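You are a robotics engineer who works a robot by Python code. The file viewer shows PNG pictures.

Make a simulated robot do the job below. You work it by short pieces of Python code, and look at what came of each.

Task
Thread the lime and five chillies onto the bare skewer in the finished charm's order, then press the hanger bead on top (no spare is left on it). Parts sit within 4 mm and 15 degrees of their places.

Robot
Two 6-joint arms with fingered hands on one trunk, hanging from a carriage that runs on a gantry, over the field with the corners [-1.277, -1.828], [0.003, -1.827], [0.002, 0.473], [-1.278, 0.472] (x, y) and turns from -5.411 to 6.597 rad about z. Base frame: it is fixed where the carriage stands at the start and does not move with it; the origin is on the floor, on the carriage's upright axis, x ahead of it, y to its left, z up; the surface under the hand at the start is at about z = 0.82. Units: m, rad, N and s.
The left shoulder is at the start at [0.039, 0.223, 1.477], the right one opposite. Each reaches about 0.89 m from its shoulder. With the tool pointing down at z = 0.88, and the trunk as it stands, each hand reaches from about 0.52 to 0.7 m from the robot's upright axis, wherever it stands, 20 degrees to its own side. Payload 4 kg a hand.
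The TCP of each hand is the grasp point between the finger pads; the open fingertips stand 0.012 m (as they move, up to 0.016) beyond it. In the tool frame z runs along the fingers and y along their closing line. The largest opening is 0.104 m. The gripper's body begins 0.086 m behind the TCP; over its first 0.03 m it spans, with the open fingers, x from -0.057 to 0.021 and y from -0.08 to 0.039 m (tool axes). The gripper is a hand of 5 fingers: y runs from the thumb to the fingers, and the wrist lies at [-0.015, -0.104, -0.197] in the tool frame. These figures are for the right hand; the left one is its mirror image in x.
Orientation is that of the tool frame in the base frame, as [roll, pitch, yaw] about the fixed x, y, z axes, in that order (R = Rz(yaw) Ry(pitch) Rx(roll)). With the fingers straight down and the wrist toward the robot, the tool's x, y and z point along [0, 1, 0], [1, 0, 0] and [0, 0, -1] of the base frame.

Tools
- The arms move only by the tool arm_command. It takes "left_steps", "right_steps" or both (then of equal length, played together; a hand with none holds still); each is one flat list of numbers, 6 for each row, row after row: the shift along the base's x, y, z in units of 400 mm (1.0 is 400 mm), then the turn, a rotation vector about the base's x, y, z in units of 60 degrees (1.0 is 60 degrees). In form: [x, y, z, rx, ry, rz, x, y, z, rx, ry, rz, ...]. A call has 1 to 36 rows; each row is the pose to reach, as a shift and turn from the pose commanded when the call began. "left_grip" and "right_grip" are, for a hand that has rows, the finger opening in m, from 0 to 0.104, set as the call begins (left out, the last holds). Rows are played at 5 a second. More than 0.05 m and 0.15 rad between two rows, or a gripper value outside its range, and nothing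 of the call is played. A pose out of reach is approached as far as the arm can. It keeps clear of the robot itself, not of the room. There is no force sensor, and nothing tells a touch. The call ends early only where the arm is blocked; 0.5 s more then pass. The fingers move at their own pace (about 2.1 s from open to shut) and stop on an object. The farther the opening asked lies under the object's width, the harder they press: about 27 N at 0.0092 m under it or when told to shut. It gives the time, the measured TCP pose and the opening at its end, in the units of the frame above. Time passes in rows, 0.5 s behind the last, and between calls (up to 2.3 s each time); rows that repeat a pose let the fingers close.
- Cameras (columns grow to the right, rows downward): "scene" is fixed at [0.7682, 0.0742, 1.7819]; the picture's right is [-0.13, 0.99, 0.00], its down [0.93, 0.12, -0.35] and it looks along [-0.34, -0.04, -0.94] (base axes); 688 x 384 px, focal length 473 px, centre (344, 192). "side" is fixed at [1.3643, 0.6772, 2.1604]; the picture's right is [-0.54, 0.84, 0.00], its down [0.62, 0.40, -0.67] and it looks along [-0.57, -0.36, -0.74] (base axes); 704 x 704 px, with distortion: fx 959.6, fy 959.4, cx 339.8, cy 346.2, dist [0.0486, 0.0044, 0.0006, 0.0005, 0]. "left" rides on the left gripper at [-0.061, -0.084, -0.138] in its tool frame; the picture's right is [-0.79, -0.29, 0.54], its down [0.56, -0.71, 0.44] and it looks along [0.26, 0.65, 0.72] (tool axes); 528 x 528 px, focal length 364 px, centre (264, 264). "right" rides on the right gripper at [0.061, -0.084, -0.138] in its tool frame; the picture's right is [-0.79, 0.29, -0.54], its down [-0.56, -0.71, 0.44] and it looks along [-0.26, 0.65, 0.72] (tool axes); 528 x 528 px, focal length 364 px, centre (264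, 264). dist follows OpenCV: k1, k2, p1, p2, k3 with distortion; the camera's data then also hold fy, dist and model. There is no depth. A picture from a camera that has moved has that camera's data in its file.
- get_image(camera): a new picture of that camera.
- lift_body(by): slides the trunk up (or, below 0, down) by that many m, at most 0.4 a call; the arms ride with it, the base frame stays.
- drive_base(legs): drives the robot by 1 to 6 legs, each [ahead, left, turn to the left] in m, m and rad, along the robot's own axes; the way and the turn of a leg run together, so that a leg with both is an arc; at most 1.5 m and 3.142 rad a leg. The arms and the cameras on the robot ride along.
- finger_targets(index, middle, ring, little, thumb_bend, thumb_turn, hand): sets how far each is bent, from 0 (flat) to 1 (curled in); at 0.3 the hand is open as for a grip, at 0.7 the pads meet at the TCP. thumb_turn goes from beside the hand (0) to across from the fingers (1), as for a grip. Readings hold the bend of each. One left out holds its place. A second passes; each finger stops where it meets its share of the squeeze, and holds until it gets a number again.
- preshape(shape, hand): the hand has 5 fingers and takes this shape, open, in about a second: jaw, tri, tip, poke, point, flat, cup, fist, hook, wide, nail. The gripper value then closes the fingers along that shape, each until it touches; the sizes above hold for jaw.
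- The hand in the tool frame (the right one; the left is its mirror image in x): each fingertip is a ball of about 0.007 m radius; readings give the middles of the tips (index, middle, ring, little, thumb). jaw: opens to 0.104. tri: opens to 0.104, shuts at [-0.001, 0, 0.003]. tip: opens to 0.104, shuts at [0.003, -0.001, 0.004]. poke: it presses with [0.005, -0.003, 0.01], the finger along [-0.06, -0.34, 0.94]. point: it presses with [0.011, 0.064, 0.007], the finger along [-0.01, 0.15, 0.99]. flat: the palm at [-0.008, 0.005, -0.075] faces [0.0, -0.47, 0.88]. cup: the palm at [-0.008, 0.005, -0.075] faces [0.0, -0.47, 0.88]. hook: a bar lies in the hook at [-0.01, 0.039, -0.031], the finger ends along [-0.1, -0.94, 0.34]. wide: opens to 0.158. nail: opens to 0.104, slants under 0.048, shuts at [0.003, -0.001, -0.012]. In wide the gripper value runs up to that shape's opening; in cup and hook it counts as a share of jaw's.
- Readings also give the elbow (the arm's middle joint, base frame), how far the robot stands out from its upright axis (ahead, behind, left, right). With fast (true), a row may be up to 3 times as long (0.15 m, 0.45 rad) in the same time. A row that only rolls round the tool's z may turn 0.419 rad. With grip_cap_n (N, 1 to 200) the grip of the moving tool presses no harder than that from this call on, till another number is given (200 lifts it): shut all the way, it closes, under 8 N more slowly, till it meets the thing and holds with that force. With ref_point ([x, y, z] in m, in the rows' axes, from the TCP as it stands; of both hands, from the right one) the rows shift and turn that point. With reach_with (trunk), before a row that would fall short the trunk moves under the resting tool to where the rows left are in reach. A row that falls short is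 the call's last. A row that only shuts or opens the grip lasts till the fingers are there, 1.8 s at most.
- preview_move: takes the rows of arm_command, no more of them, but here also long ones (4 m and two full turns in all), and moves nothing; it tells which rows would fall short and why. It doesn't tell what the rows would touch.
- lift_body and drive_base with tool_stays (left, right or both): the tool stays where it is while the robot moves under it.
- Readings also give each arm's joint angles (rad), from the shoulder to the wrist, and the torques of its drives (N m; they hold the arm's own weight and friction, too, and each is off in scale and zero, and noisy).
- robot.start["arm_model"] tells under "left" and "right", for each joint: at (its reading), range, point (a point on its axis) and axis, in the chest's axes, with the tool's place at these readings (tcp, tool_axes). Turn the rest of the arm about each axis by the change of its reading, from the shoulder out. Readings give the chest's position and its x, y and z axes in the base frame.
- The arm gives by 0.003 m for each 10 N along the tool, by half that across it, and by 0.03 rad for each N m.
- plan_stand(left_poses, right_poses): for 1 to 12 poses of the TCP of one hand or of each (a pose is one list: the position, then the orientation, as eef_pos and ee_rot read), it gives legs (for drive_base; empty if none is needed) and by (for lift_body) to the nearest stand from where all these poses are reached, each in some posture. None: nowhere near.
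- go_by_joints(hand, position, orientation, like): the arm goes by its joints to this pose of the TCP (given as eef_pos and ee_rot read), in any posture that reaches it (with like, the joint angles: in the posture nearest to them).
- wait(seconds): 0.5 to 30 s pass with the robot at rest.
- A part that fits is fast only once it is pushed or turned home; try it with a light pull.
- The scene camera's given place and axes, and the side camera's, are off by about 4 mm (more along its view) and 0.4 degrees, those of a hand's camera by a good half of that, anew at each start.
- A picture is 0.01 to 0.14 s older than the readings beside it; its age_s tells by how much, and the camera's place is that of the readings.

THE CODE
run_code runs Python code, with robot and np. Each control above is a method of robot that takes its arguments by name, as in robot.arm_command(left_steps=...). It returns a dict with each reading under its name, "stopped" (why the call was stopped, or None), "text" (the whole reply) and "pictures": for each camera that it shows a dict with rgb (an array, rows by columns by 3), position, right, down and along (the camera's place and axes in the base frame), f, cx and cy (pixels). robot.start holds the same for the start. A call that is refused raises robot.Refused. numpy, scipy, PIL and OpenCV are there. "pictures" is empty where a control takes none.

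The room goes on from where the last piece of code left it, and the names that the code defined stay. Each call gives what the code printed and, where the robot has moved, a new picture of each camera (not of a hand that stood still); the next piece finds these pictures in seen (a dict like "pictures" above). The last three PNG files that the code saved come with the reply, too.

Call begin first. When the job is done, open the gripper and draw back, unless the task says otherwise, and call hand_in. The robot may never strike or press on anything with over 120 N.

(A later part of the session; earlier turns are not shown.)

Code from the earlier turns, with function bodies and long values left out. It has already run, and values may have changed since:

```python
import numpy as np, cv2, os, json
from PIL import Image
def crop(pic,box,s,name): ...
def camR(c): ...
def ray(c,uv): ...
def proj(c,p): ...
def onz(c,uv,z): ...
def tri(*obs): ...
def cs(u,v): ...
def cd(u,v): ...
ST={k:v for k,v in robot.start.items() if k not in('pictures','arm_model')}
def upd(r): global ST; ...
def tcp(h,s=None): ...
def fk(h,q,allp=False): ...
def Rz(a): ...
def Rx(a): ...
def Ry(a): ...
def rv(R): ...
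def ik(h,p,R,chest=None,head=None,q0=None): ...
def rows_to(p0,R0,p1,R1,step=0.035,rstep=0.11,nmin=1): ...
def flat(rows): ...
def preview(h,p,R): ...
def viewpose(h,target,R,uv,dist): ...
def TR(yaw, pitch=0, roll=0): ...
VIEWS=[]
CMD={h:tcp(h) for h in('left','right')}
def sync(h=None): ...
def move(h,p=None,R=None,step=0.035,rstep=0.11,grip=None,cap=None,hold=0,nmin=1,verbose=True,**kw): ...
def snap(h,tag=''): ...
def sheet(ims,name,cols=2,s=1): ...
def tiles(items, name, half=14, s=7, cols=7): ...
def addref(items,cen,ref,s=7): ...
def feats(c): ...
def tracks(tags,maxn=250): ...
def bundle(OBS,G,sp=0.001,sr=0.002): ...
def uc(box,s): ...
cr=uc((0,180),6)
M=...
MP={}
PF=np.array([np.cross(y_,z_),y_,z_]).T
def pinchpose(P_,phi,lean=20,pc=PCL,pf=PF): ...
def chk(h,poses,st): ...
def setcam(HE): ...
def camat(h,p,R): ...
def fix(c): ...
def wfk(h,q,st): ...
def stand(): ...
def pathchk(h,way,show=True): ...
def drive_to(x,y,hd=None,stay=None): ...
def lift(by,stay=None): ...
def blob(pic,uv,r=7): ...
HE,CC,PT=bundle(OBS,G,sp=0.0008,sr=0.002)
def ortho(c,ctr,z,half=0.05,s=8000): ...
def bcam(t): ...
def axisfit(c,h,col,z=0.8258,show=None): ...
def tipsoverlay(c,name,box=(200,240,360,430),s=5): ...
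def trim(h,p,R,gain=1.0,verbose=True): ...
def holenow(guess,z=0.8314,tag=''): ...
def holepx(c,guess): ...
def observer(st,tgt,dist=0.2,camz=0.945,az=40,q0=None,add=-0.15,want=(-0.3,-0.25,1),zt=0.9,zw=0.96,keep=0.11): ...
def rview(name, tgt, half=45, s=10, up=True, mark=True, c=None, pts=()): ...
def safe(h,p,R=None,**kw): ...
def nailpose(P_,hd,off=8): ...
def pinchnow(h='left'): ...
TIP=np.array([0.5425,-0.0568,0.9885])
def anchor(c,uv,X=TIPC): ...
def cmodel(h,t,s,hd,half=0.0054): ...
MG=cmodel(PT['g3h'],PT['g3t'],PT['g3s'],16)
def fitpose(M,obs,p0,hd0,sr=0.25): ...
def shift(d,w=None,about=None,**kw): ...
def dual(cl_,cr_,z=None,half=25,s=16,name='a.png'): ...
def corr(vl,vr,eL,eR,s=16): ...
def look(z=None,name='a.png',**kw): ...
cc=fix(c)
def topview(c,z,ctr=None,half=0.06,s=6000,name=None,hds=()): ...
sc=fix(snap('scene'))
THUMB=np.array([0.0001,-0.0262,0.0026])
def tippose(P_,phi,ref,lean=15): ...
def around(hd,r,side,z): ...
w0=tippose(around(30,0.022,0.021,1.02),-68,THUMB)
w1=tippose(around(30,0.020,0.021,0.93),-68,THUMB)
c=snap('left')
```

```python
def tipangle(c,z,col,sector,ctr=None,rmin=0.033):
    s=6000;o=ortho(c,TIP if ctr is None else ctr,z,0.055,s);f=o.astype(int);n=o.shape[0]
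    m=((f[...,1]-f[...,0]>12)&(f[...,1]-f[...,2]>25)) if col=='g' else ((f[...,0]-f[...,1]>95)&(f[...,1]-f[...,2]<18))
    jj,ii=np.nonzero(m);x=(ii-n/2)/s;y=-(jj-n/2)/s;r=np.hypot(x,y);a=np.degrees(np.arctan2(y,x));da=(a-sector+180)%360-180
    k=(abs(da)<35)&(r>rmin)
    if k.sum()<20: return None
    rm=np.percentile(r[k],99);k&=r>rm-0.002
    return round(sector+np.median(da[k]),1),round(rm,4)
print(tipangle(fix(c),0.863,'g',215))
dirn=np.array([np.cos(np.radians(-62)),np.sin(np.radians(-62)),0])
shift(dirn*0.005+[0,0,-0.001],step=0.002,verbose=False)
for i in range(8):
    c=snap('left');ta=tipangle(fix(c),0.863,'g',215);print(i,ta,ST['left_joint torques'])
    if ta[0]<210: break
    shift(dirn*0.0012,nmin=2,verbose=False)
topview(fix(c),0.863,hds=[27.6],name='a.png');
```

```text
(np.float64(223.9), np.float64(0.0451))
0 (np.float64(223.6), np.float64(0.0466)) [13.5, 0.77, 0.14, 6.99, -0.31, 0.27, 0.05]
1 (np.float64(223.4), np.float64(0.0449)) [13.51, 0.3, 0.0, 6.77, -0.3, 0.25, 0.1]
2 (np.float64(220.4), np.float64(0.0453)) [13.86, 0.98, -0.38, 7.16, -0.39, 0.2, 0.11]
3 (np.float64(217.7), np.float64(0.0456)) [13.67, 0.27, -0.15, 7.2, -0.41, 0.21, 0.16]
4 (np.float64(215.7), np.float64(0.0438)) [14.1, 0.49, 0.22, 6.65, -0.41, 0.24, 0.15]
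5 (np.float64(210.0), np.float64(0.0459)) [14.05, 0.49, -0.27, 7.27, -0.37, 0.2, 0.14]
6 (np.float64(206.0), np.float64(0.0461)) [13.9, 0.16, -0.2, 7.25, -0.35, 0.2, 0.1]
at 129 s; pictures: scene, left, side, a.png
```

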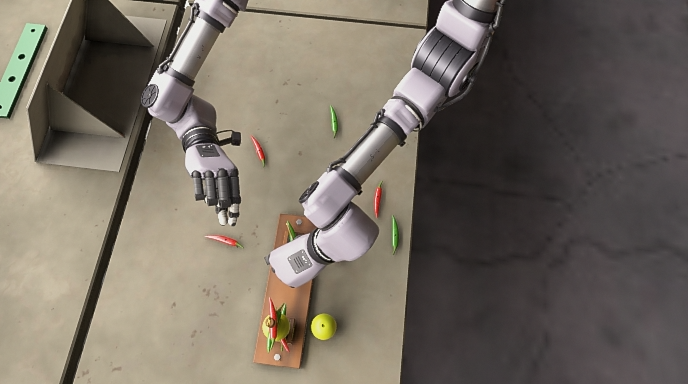

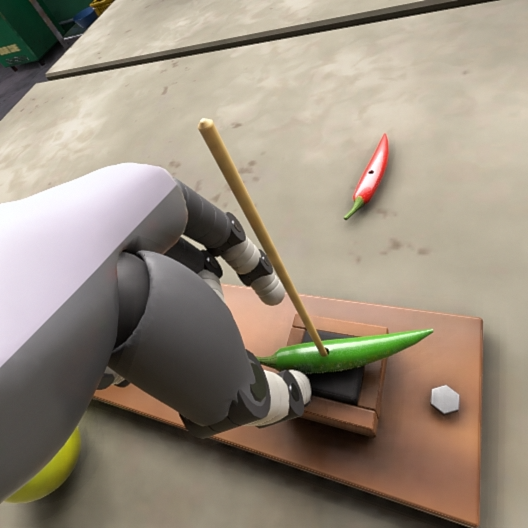

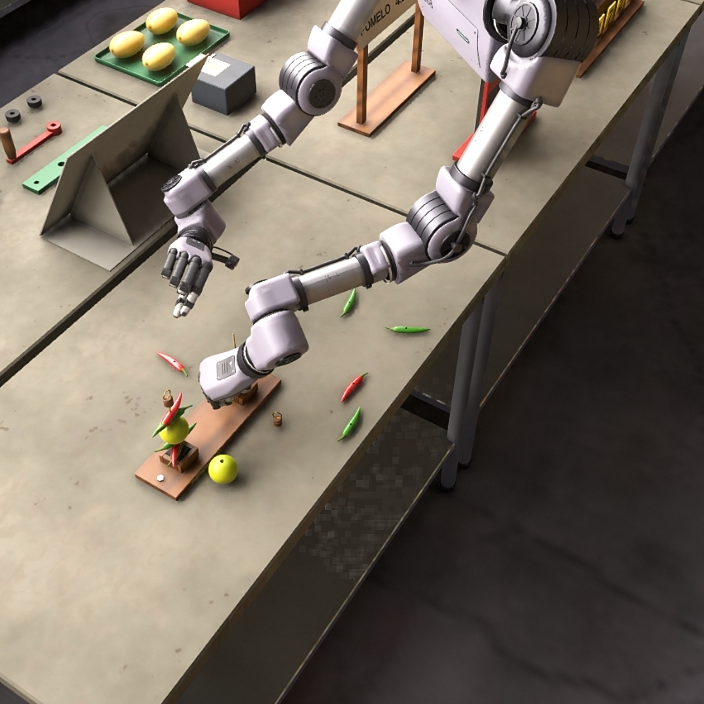

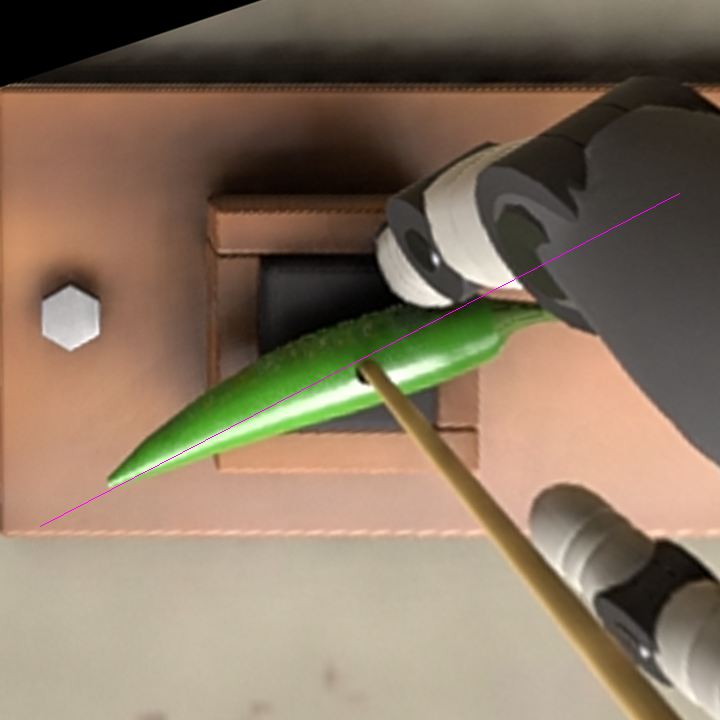

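```python
shift(-dirn*0.006+[0.002,0,0.002],step=0.004,verbose=False)
shift([0.004,0,0.155],step=0.02)
c=snap('left');print(tipangle(fix(c),0.863,'g',215))
upd(robot.preshape(shape='nail',hand='left'))
H=PT['redCh'].copy()
safe('left',*nailpose([0.47,0.06,1.0],-85),grip=0.025)
safe('left',*nailpose([H[0]+0.035,H[1],0.875],-90))
hh,c=holenow(H);print(hh);hd,off,wd,o=axisfit(fix(c),hh,'r');print(hd,off,wd);Image.fromarray(o).save('a.png')
```

```text
left at [ 0.5726 -0.0544  1.0223] err mm [-0.   1.5 -2.3] rot err [-0.03  0.05 -0.02] w 0.036
(np.float64(204.8), np.float64(0.0452))
left at [0.4748 0.0612 0.9872] err mm [ 0.7  1.  -0.4] rot err [-0.24  0.12  0.01] w 0.0363
left at [0.4546 0.1007 0.861 ] err mm [ 1.1 -0.8 -1.6] rot err [-0.07  0.22  0.37] w 0.0247
[0.4146 0.1015 0.8314]
-3.0842500574445015 -0.0008554800417068905 0.01476904929757807
at 135 s; pictures: scene, left, side, a.png
```

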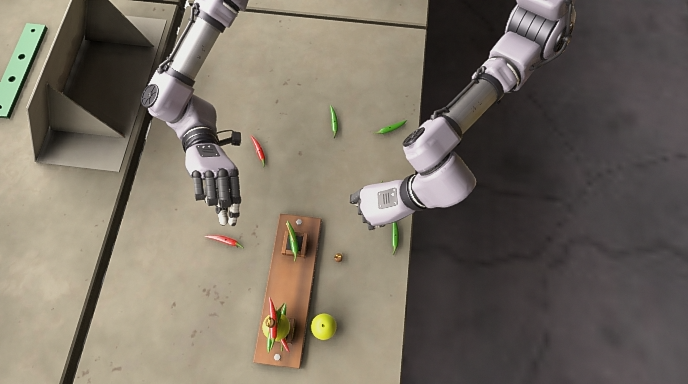

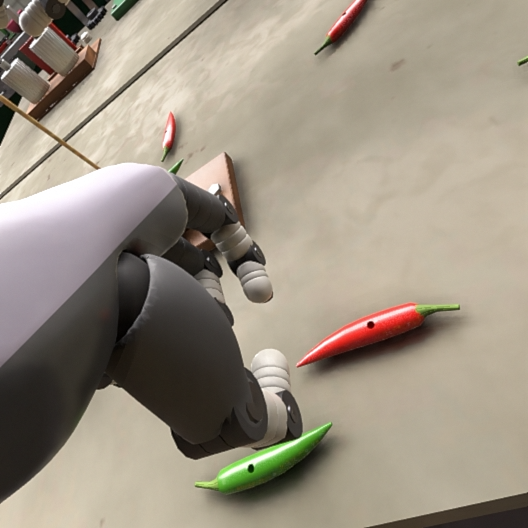

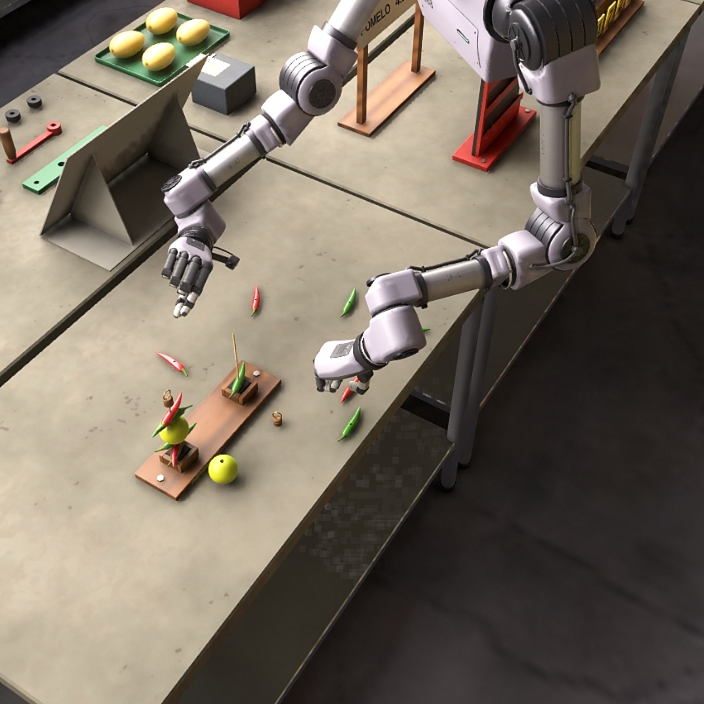

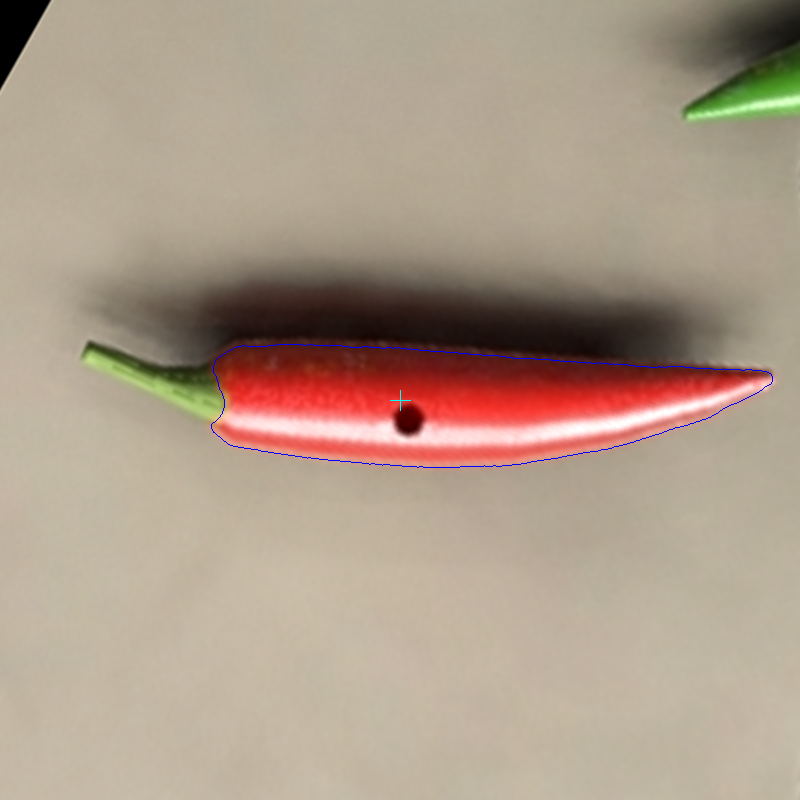

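```python
def approach(H,hd,off=12,w=0.024):
    safe('left',*nailpose([H[0],H[1],0.85],hd,off),grip=w,step=0.02)
    hh,c=holenow(H);e=hh-pinchnow();print('hole',hh,'off',(e*1e3).round(1))
    shift([e[0]*.8,e[1]*.8,0.835-pinchnow()[2]],step=0.006,verbose=False)
    hh,c=holenow(H);e=hh-pinchnow();print('hole',hh,'off',(e*1e3).round(1),ST['left_joint torques'])
    shift([e[0]*.7,e[1]*.7,0.8305-pinchnow()[2]],step=0.003,verbose=False);t0=ST['left_joint torques'][3];print(pinchnow(),ST['left_joint torques'],ST['left_width'])
    for i in range(5):
        shift([0,0,-0.001],verbose=False);print(pinchnow(),ST['left_joint torques'],ST['left_width'])
        if ST['left_joint torques'][3]<t0-0.9 or pinchnow()[2]<0.8272: break
    hh,c=holenow(H);print('final off',None if hh is None else((hh-pinchnow())*1e3).round(1));return c
def grab():
    move('left',grip=0.0,cap=5,hold=6);c1=snap('left')
    shift([0,0,0.010],step=0.005,hold=2);shift([0,0,0.010],step=0.005,hold=4);c2=snap('left')
    return c1,c2
H=hh.copy();c0=approach(H,-93.1);c1,c2=grab()
sheet([tipsoverlay(x,None,(190,250,380,425),3) for x in(c0,c1,c2)],'a.png',3);print(blob(c2,(264,327),4))
```

```text
left at [0.4208 0.1019 0.8358] err mm [ 2.2  0.4 -1.8] rot err [-0.08  0.28  0.04] w 0.0248
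hole [0.4155 0.1018 0.8314] off [ -1.3  -0.2 -16.8]
hole [0.4144 0.1014 0.8314] off [ 0.6  1.3 -4.6] [3.06, 3.08, 0.26, 7.01, -0.26, 0.29, 0.08]
[0.4151 0.1029 0.831 ] [3.49, 3.54, 0.08, 6.86, -0.1, 0.21, 0.11] 0.0248
[0.4136 0.103  0.8288] [2.97, 2.4, -0.34, 7.24, -0.26, 0.15, 0.18] 0.0248
[0.4128 0.1021 0.8289] [3.9, 2.72, 0.11, 6.73, -0.16, 0.22, 0.07] 0.0248
[0.413  0.1039 0.8285] [3.67, 3.33, -0.66, 6.54, -0.21, 0.12, 0.08] 0.025
[0.4131 0.1043 0.8283] [2.44, 3.86, -0.4, 6.48, -0.33, 0.0, 0.09] 0.0251
[0.4136 0.1025 0.8269] [2.24, 3.57, -0.35, 5.86, -0.45, -0.07, 0.09] 0.0244
final off [ 0.5 -1.1  4.5]
left at [0.4176 0.1028 0.814 ] err mm [-0.4  0.6  0.1] rot err [-0.08  0.28  0.04] w 0.0097
left at [0.4168 0.103  0.8236] err mm [-1.2  0.8 -0.3] rot err [-0.08  0.28  0.04] w 0.0079
left at [0.4179 0.1028 0.8333] err mm [-0.1  0.6 -0.6] rot err [-0.08  0.28  0.04] w 0.0069
(array([260.621 , 328.9311]), np.float64(7.865493301173841))
at 145 s; pictures: scene, left, side, a.png
```

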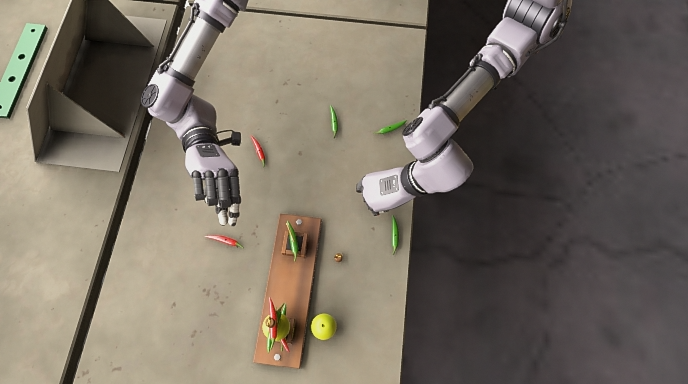

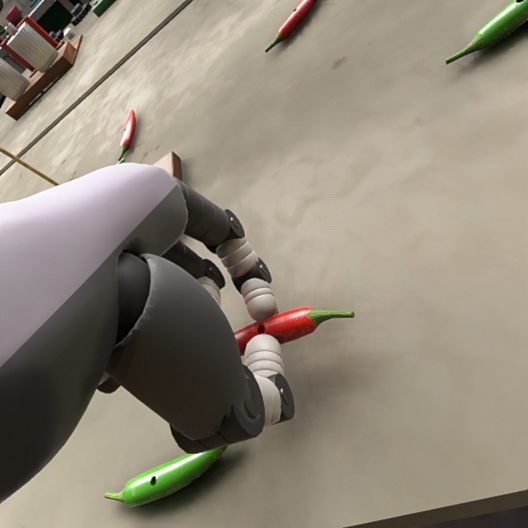

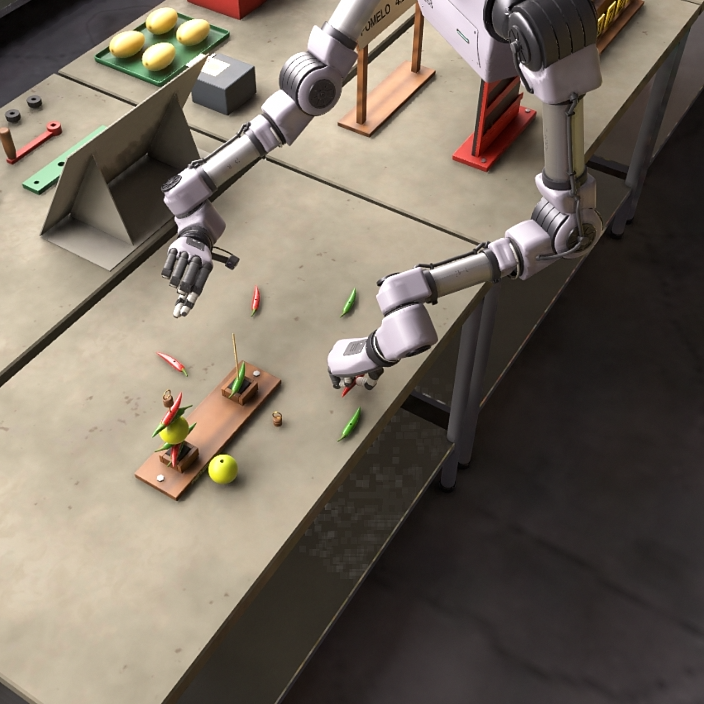

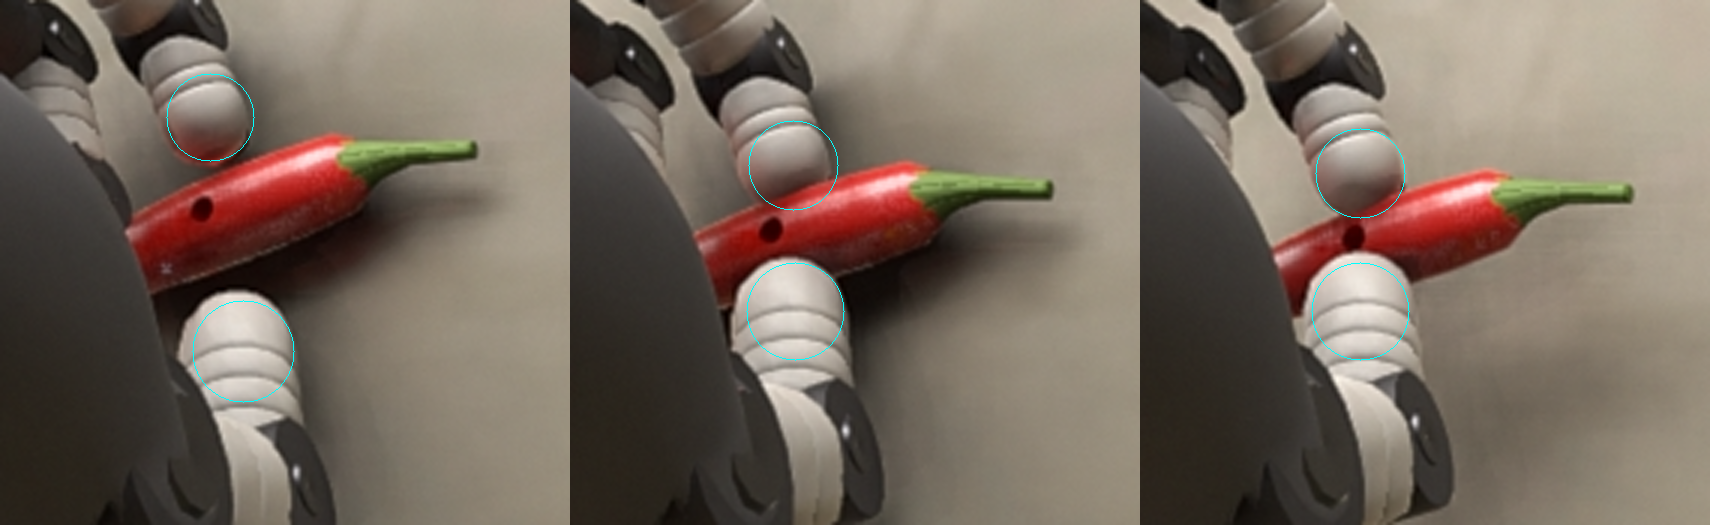

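```python
def carry(psi,via=(0.48,0.02,1.02),z=1.025):
    safe('left',CMD['left'][0]+[0,0,0.06],step=0.01)
    safe('left',*nailpose(via,psi,0),step=0.02,rstep=0.07)
    safe('left',*nailpose([TIP[0],TIP[1]-0.003,z],psi,0),step=0.015,hold=1)
def fitview():
    cl_=snap('left');cr_=snap('right');vc=rview(None,TIP+[0,0,0.015],40,10,c=cr_,mark=False)
    x0,y0=200,240;im=cv2.resize(np.ascontiguousarray(cl_['rgb'][y0:y0+200,x0:x0+200]),None,fx=4,fy=4,interpolation=cv2.INTER_CUBIC)
    sheet([vc['im'],im],'a.png');print('blob',blob(cl_,(262,327),5),ST['left_width']);return cl_,vc
cB=lambda u,v:uc((200,240),4)(u-800,v)
carry(-62);cl_,vc=fitview()
```

```text
left at [0.4173 0.1032 0.8925] err mm [-0.7  1.  -1.4] rot err [-0.08  0.28  0.04] w 0.0069
left at [0.4837 0.0233 1.0063] err mm [-0.2  2.  -1.3] rot err [-0.42  0.1   0.19] w 0.0067
left at [ 0.5445 -0.0574  1.0125] err mm [-1.9  1.1 -0.1] rot err [-0.42  0.1   0.19] w 0.0066
blob (array([261.7695, 329.5401]), np.float64(7.401097708602667)) 0.0066
at 150 s; pictures: scene, left, side, a.png
```

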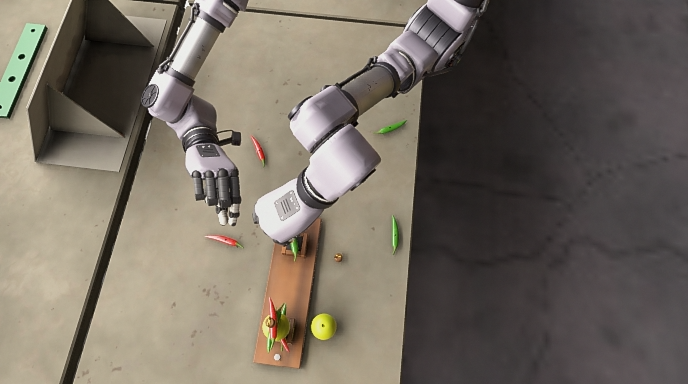

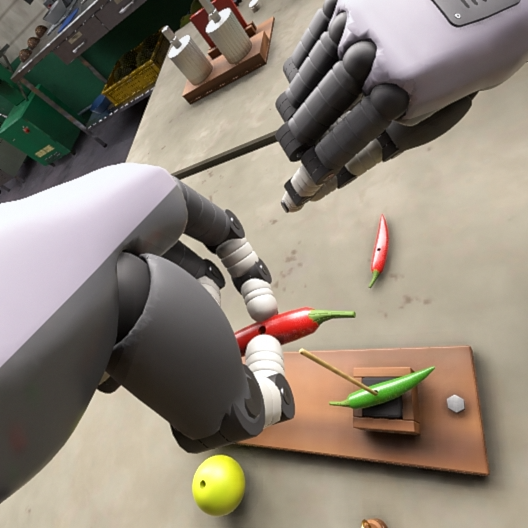

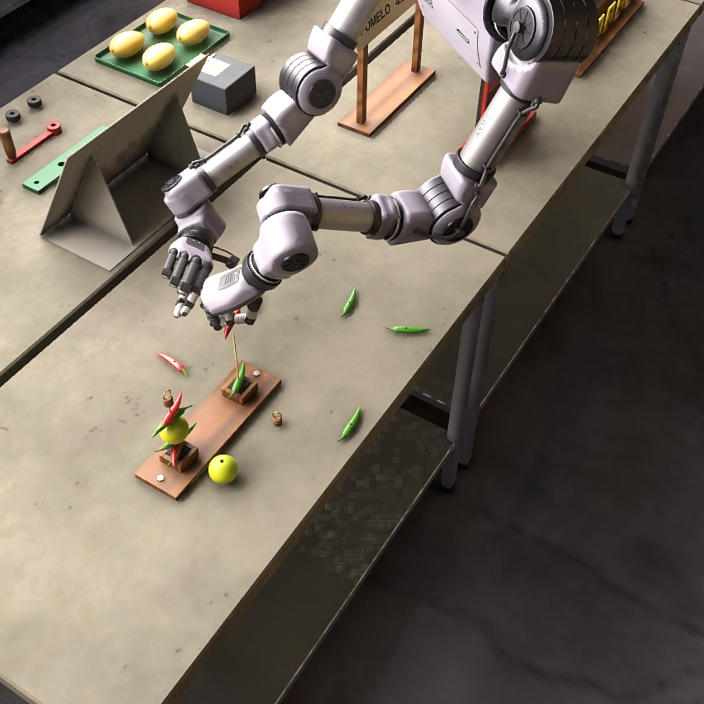

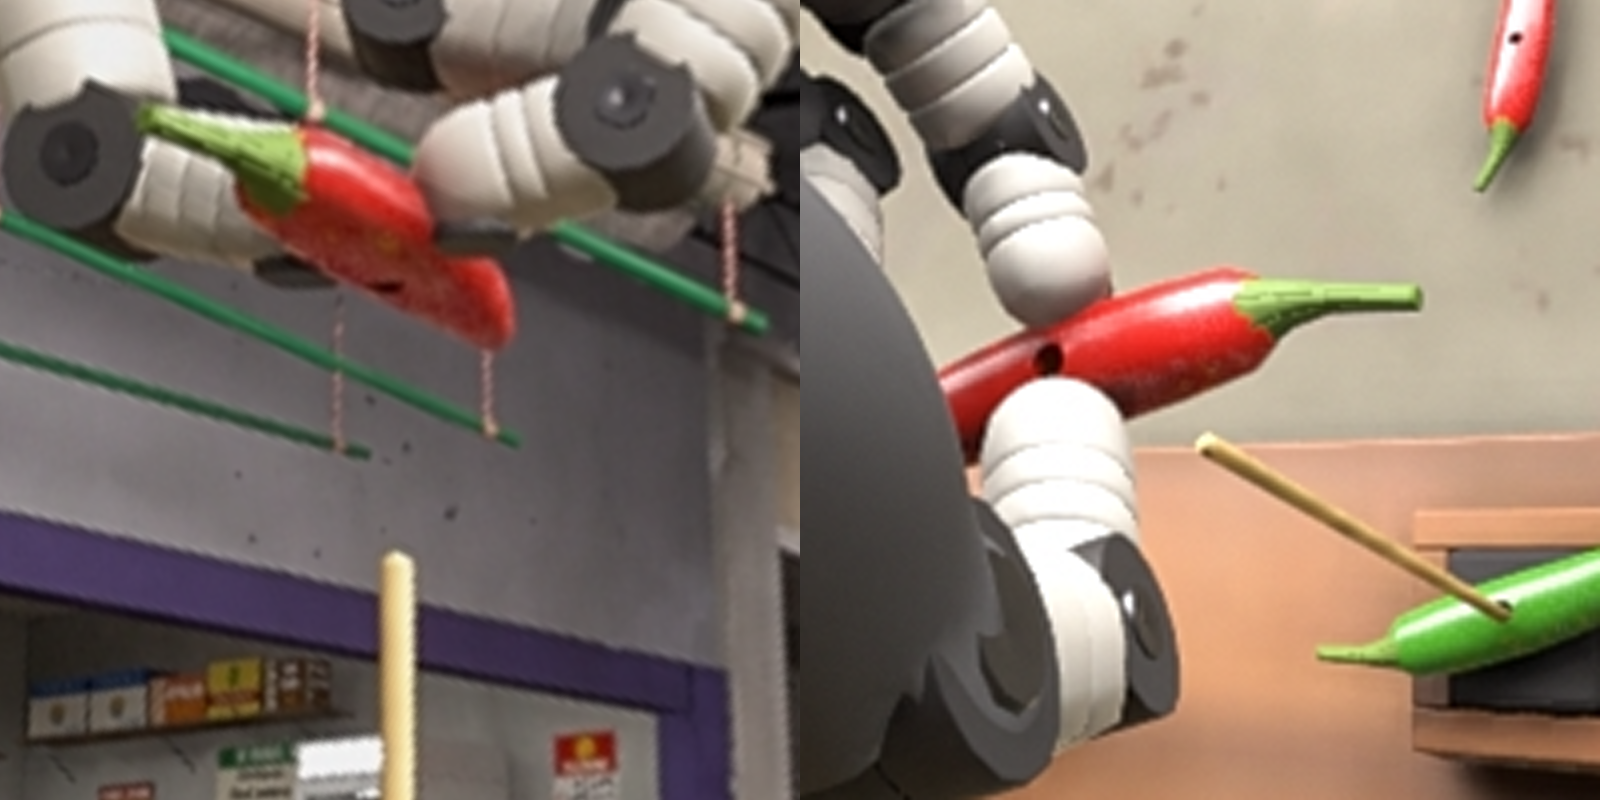

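```python
MG['tip']=np.array([-0.0461,-0.006,0]);MG['stem']=np.array([0.0396,-0.0039,0])
L,sL=anchor(fix(cl_),cB(1207,444));Rr,sR=anchor(vc,(397,568));print(sL*1e3,sR*1e3)
pc,Rc=fitpose(MG,[('stem',L,cB(1420,296)),('top',L,(261.77,329.54)),('stem',Rr,(146,121)),('bot',Rr,(385,287))],pinchnow(),196)
def level(pc,Rc,dyaw=0,gap=0.003,g=1.0):
    B=pc+Rc@MG['bot']
    shift(TIP+[0,0,gap]-B,w=np.r_[g*np.cross(Rc[:,2],[0,0,1])[:2],np.radians(dyaw)],about=B,step=0.008,hold=1)
if np.degrees(np.arccos(Rc[2,2]))<10:
    level(pc,Rc,0,0.004);vl,vr=look()
```

```text
[0.701  0.6374 0.1973] [ 0.1475 -0.259   0.2607]
fit cost 0.26 centre [ 0.5414 -0.0555  1.0211] axis [-0.0581  0.0624  0.9964] chord heading -163.9 bottom-tip [-0.8  0.9 27.2] top-tip [-1.4  1.6 38. ]
left at [ 0.5464 -0.0566  0.9884] err mm [-0.6  2.7 -0.8] rot err [-0.27 -0.08  0.26] w 0.0066
torq [12.46, -2.12, -0.02, 7.34, -0.51, 0.35, 0.07] w 0.0066 pinch [ 0.5433 -0.0586  1.0009]
at 151 s; pictures: scene, left, side, a.png
```

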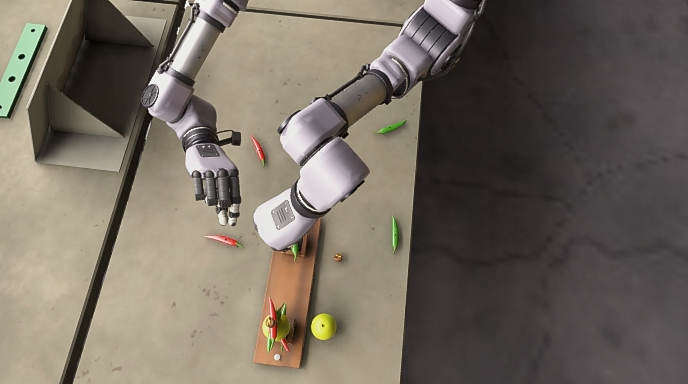

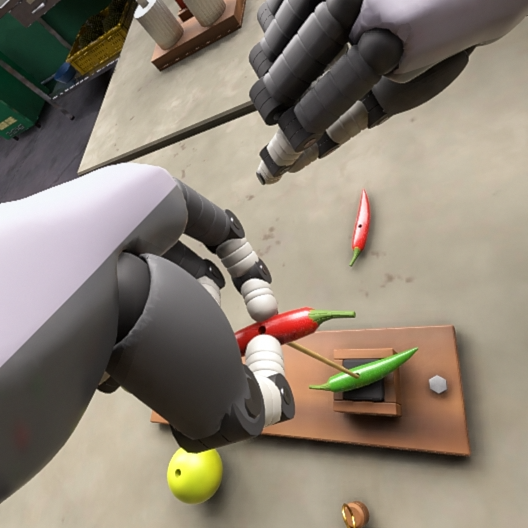

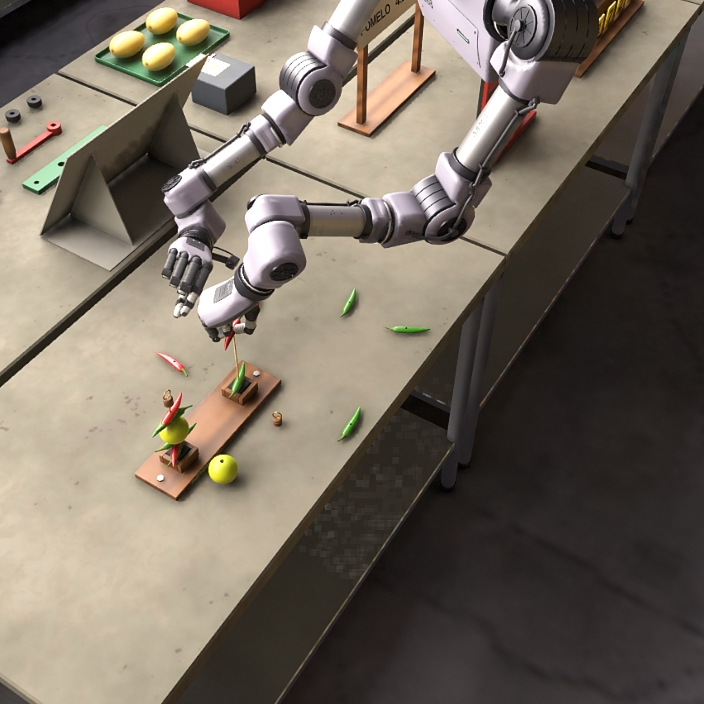

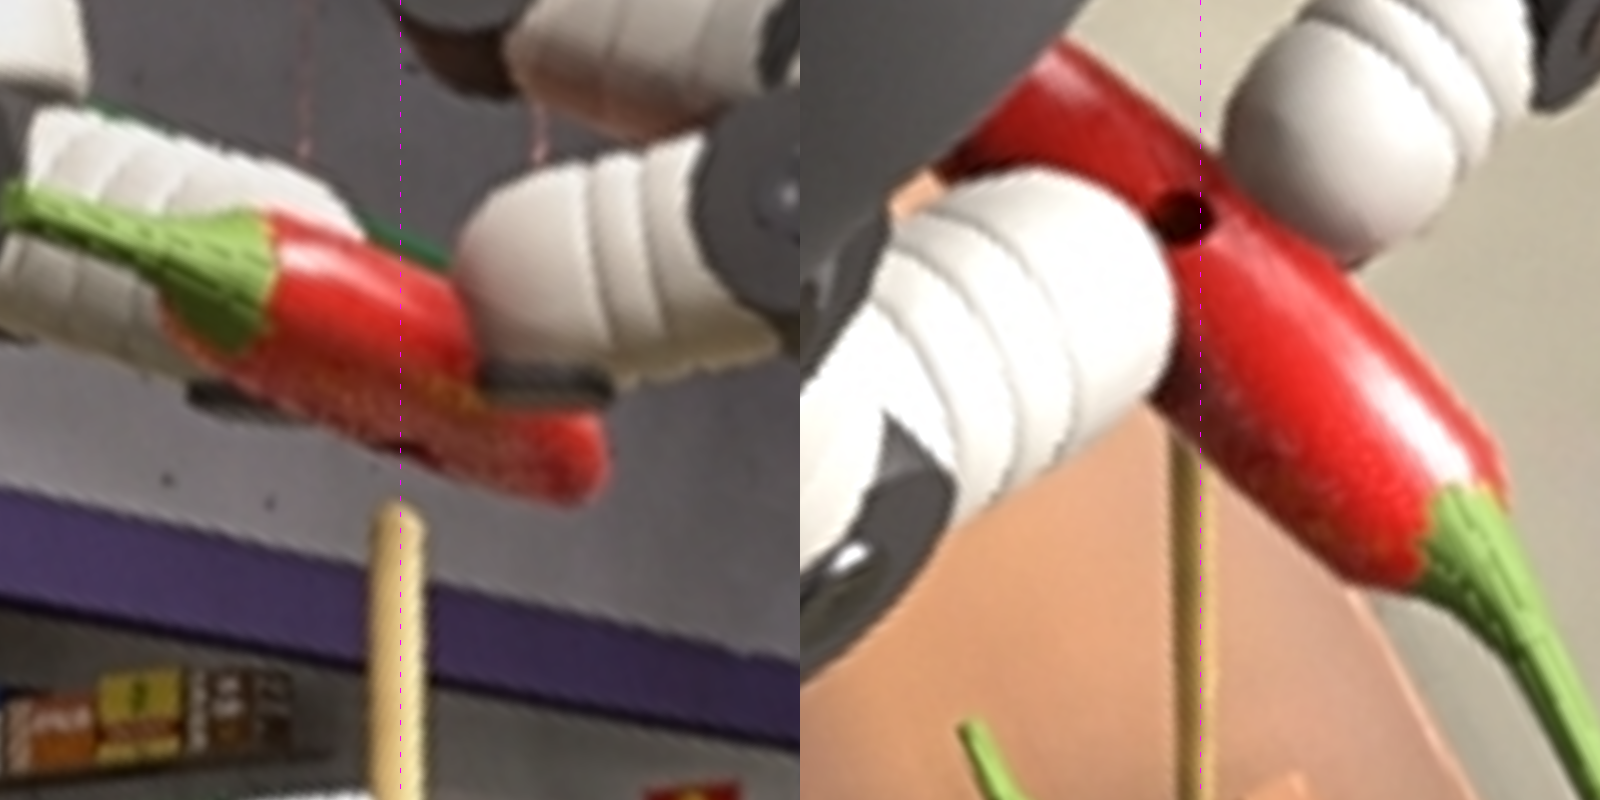

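```python
print(ST['left_joint angles'])
shift(corr(vl,vr,-7,0)+[0,0,-0.003],step=0.002,hold=1)
shift([0,0,-0.005],step=0.002,hold=1);vl,vr=look();print(blob(VIEWS[-2],(262,329),3))
```

```text
[0.29, -0.126, 0.0, 1.627, 0.148, -1.415, -0.454]
left at [ 0.5464 -0.0583  0.9852] err mm [-0.2  1.3 -1. ] rot err [-0.27 -0.08  0.26] w 0.0066
left at [ 0.5463 -0.0585  0.9809] err mm [-0.3  1.1 -0.3] rot err [-0.27 -0.08  0.26] w 0.0066
torq [12.28, -1.82, -0.12, 7.35, -0.51, 0.36, 0.09] w 0.0066 pinch [ 0.5432 -0.0605  0.9934]
(array([261.7892, 329.5583]), np.float64(7.444283592759604))
at 153 s; pictures: scene, left, side, a.png
```

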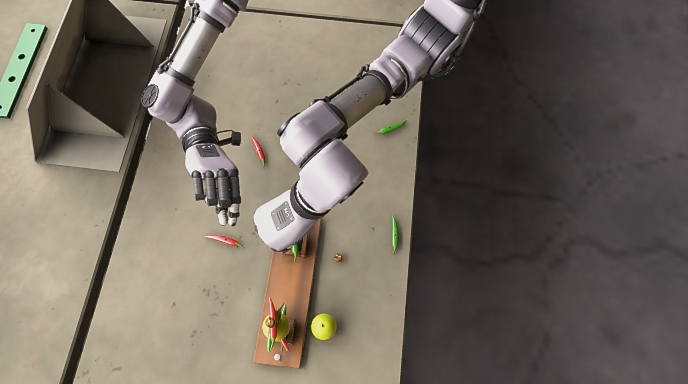

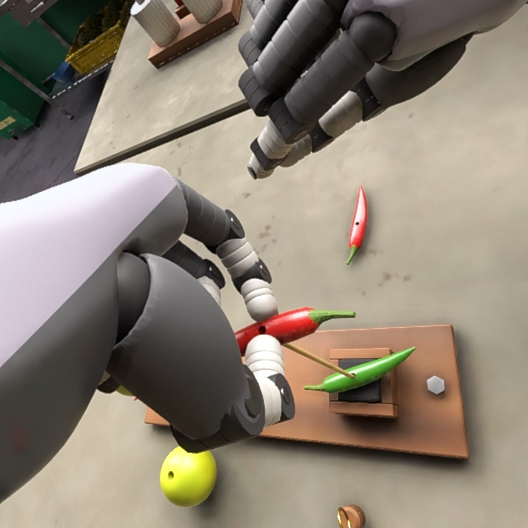

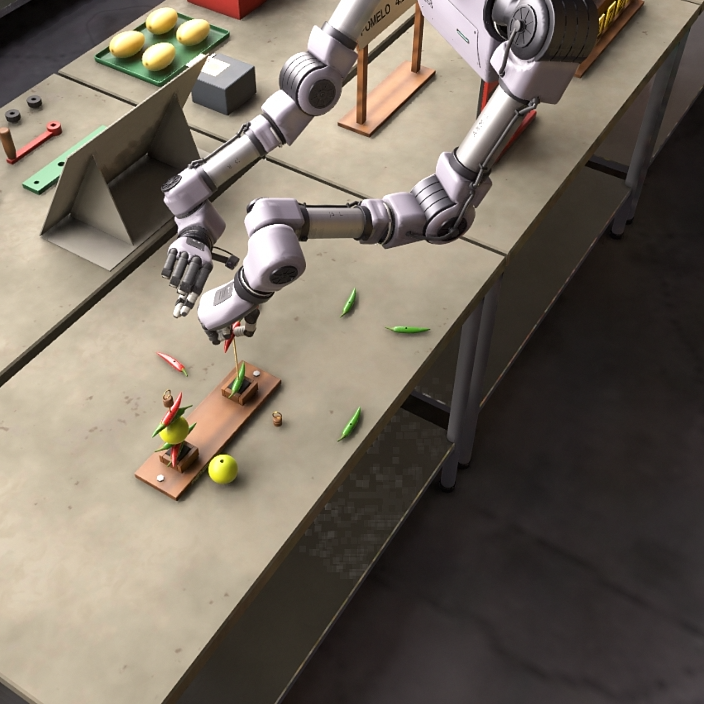

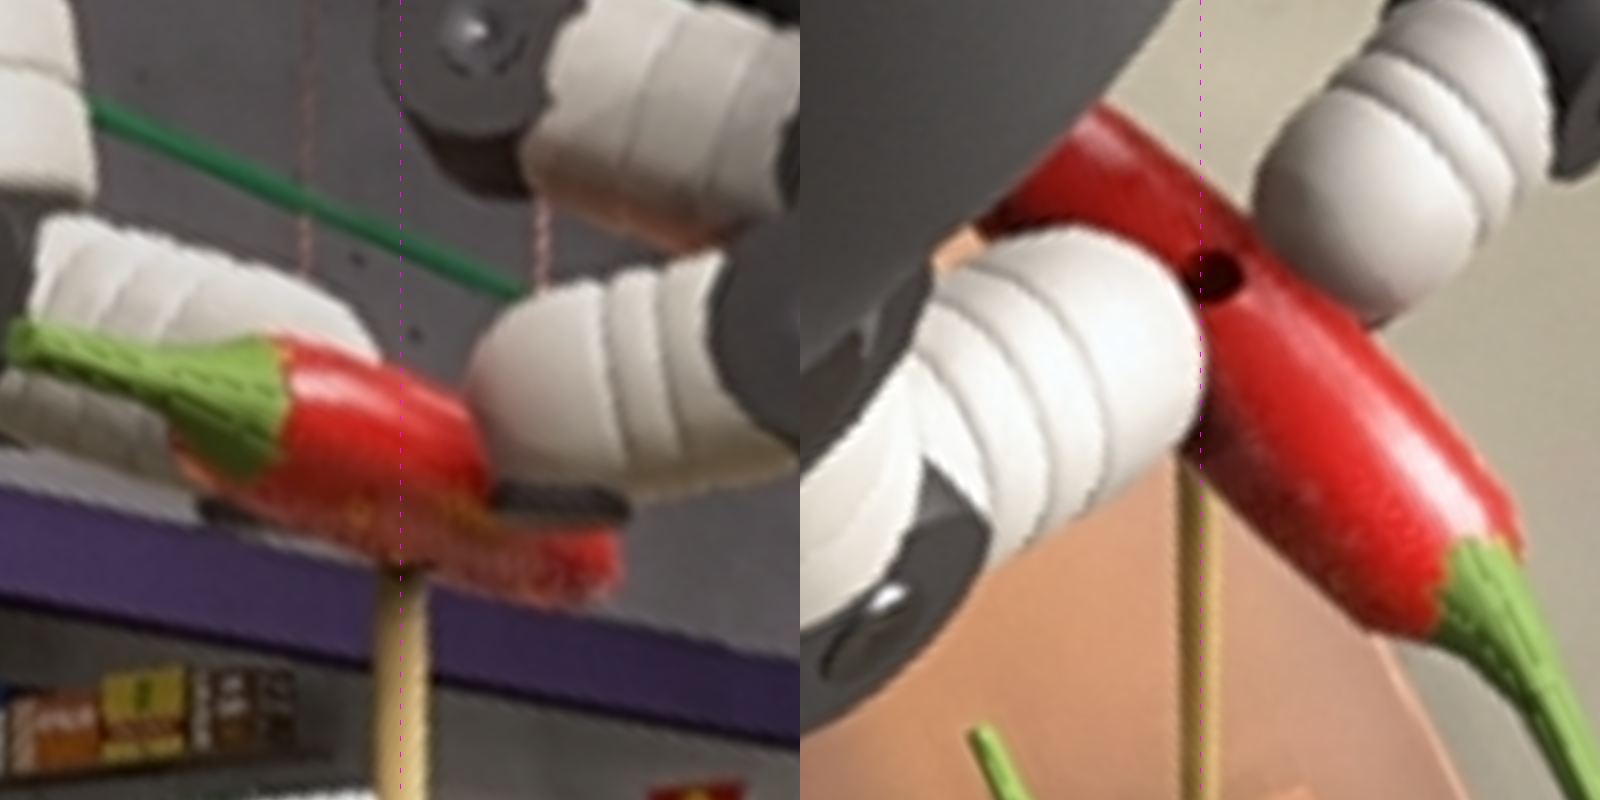

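```python
shift(corr(vl,vr,11,9)+[0,0,-0.004],step=0.002)
shift([0,0,-0.012],step=0.003,hold=1);vl,vr=look(z=0.985)
```

```text
left at [ 0.5469 -0.0573  0.9762] err mm [ 0.3  1.5 -1. ] rot err [-0.27 -0.08  0.26] w 0.0066
left at [ 0.5452 -0.0572  0.9649] err mm [-1.4  1.6 -0.3] rot err [-0.27 -0.08  0.26] w 0.0066
torq [12.31, -0.67, -0.05, 6.72, -0.46, 0.38, 0.13] w 0.0066 pinch [ 0.5421 -0.0592  0.9774]
at 155 s; pictures: scene, left, side, a.png
```

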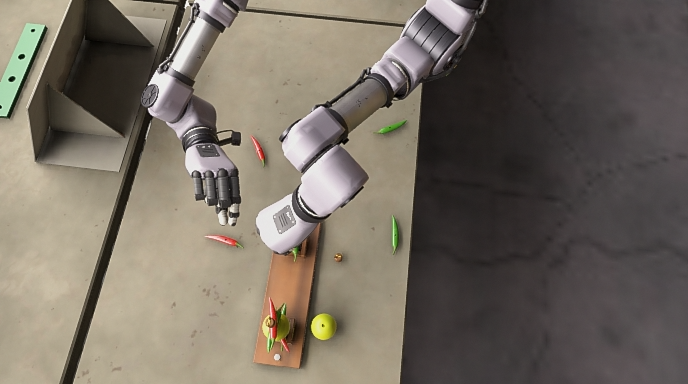

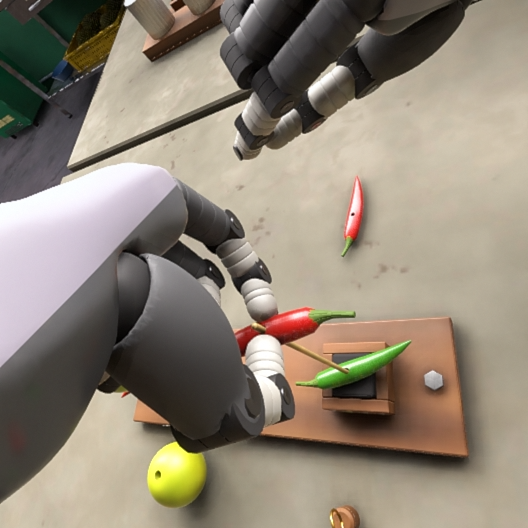

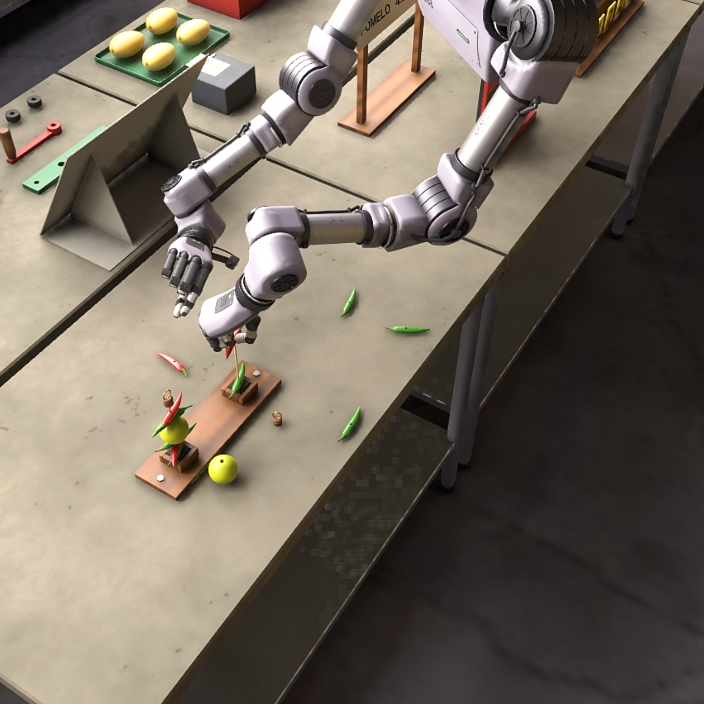

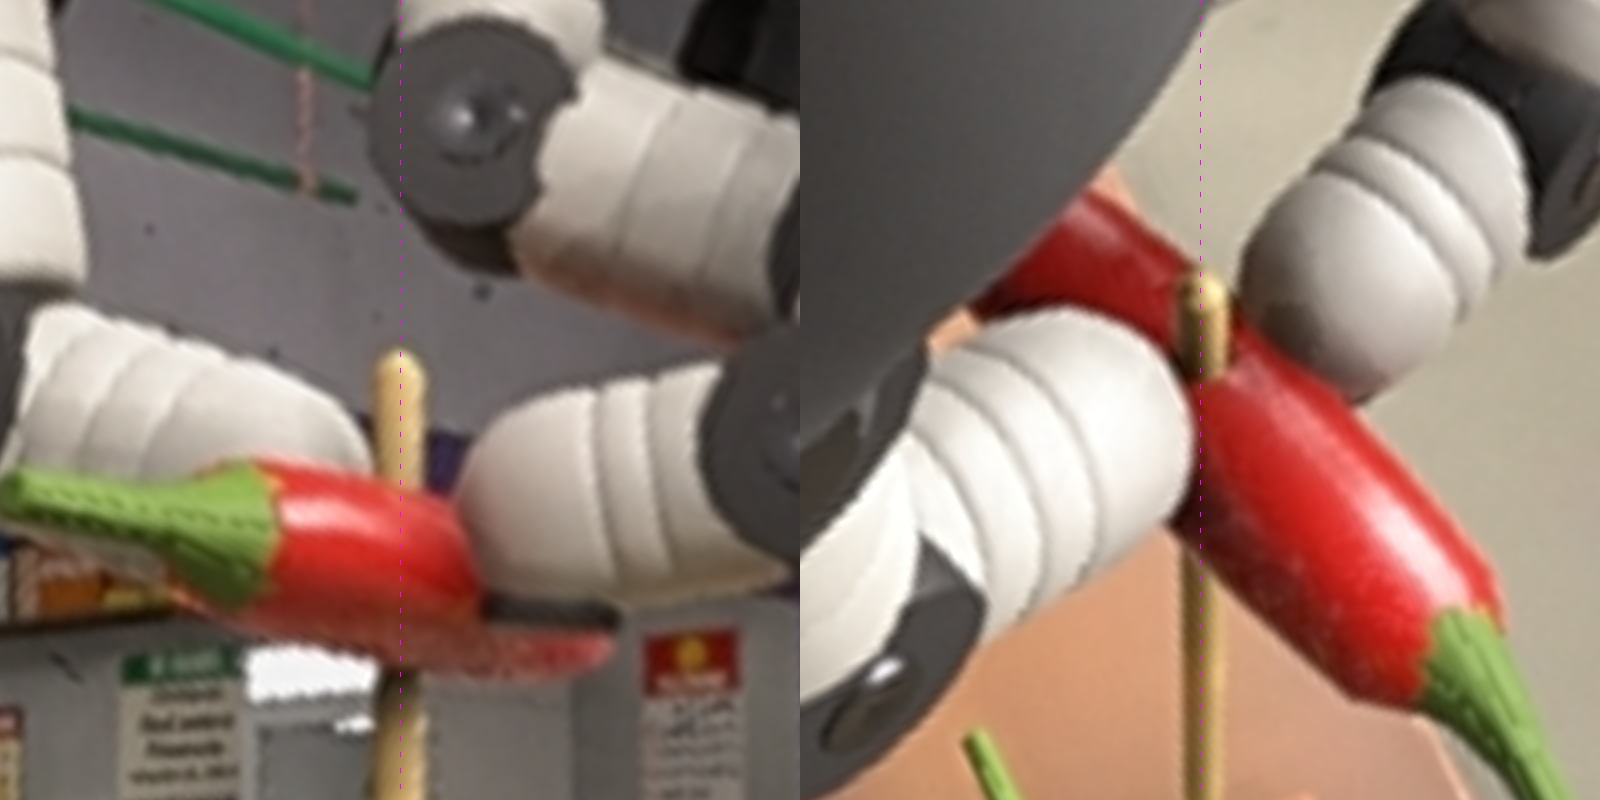

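```python
shift([0,0,-0.022],step=0.004,hold=1);vl,vr=look(z=0.985,half=50,s=8,name='b.png')
shift([0,0,-0.012],step=0.004,hold=1)
move('left',grip=0.022,hold=6)
shift([0,0,0.075],step=0.012)
safe('left',*nailpose([0.53,0.0,1.02],-70))
c=snap('left');cc=fix(c);sc=fix(snap('scene'))
sheet([topview(cc,0.874,hds=[26.6]),topview(sc,0.874,hds=[26.6])],'a.png')
```

```text
left at [ 0.5456 -0.0573  0.9432] err mm [-1.   1.5  0. ] rot err [-0.27 -0.08  0.26] w 0.0066
torq [11.82, -1.87, 0.06, 7.29, -0.53, 0.35, 0.1] w 0.0066 pinch [ 0.5425 -0.0593  0.9557]
left at [ 0.5467 -0.0581  0.9314] err mm [0.1 0.7 0.2] rot err [-0.27 -0.08  0.26] w 0.0066
left at [ 0.5467 -0.058   0.9314] err mm [0.1 0.8 0.2] rot err [-0.27 -0.08  0.26] w 0.0222
left at [ 0.5461 -0.0586  1.0051] err mm [-0.5  0.2 -1.1] rot err [-0.39 -0.21  0.15] w 0.0222
left at [0.5351 0.0019 1.0057] err mm [ 1.2  0.6 -1.9] rot err [-0.1  -0.12  0.25] w 0.0222
at 163 s; pictures: scene, left, side, b.png, a.png
```

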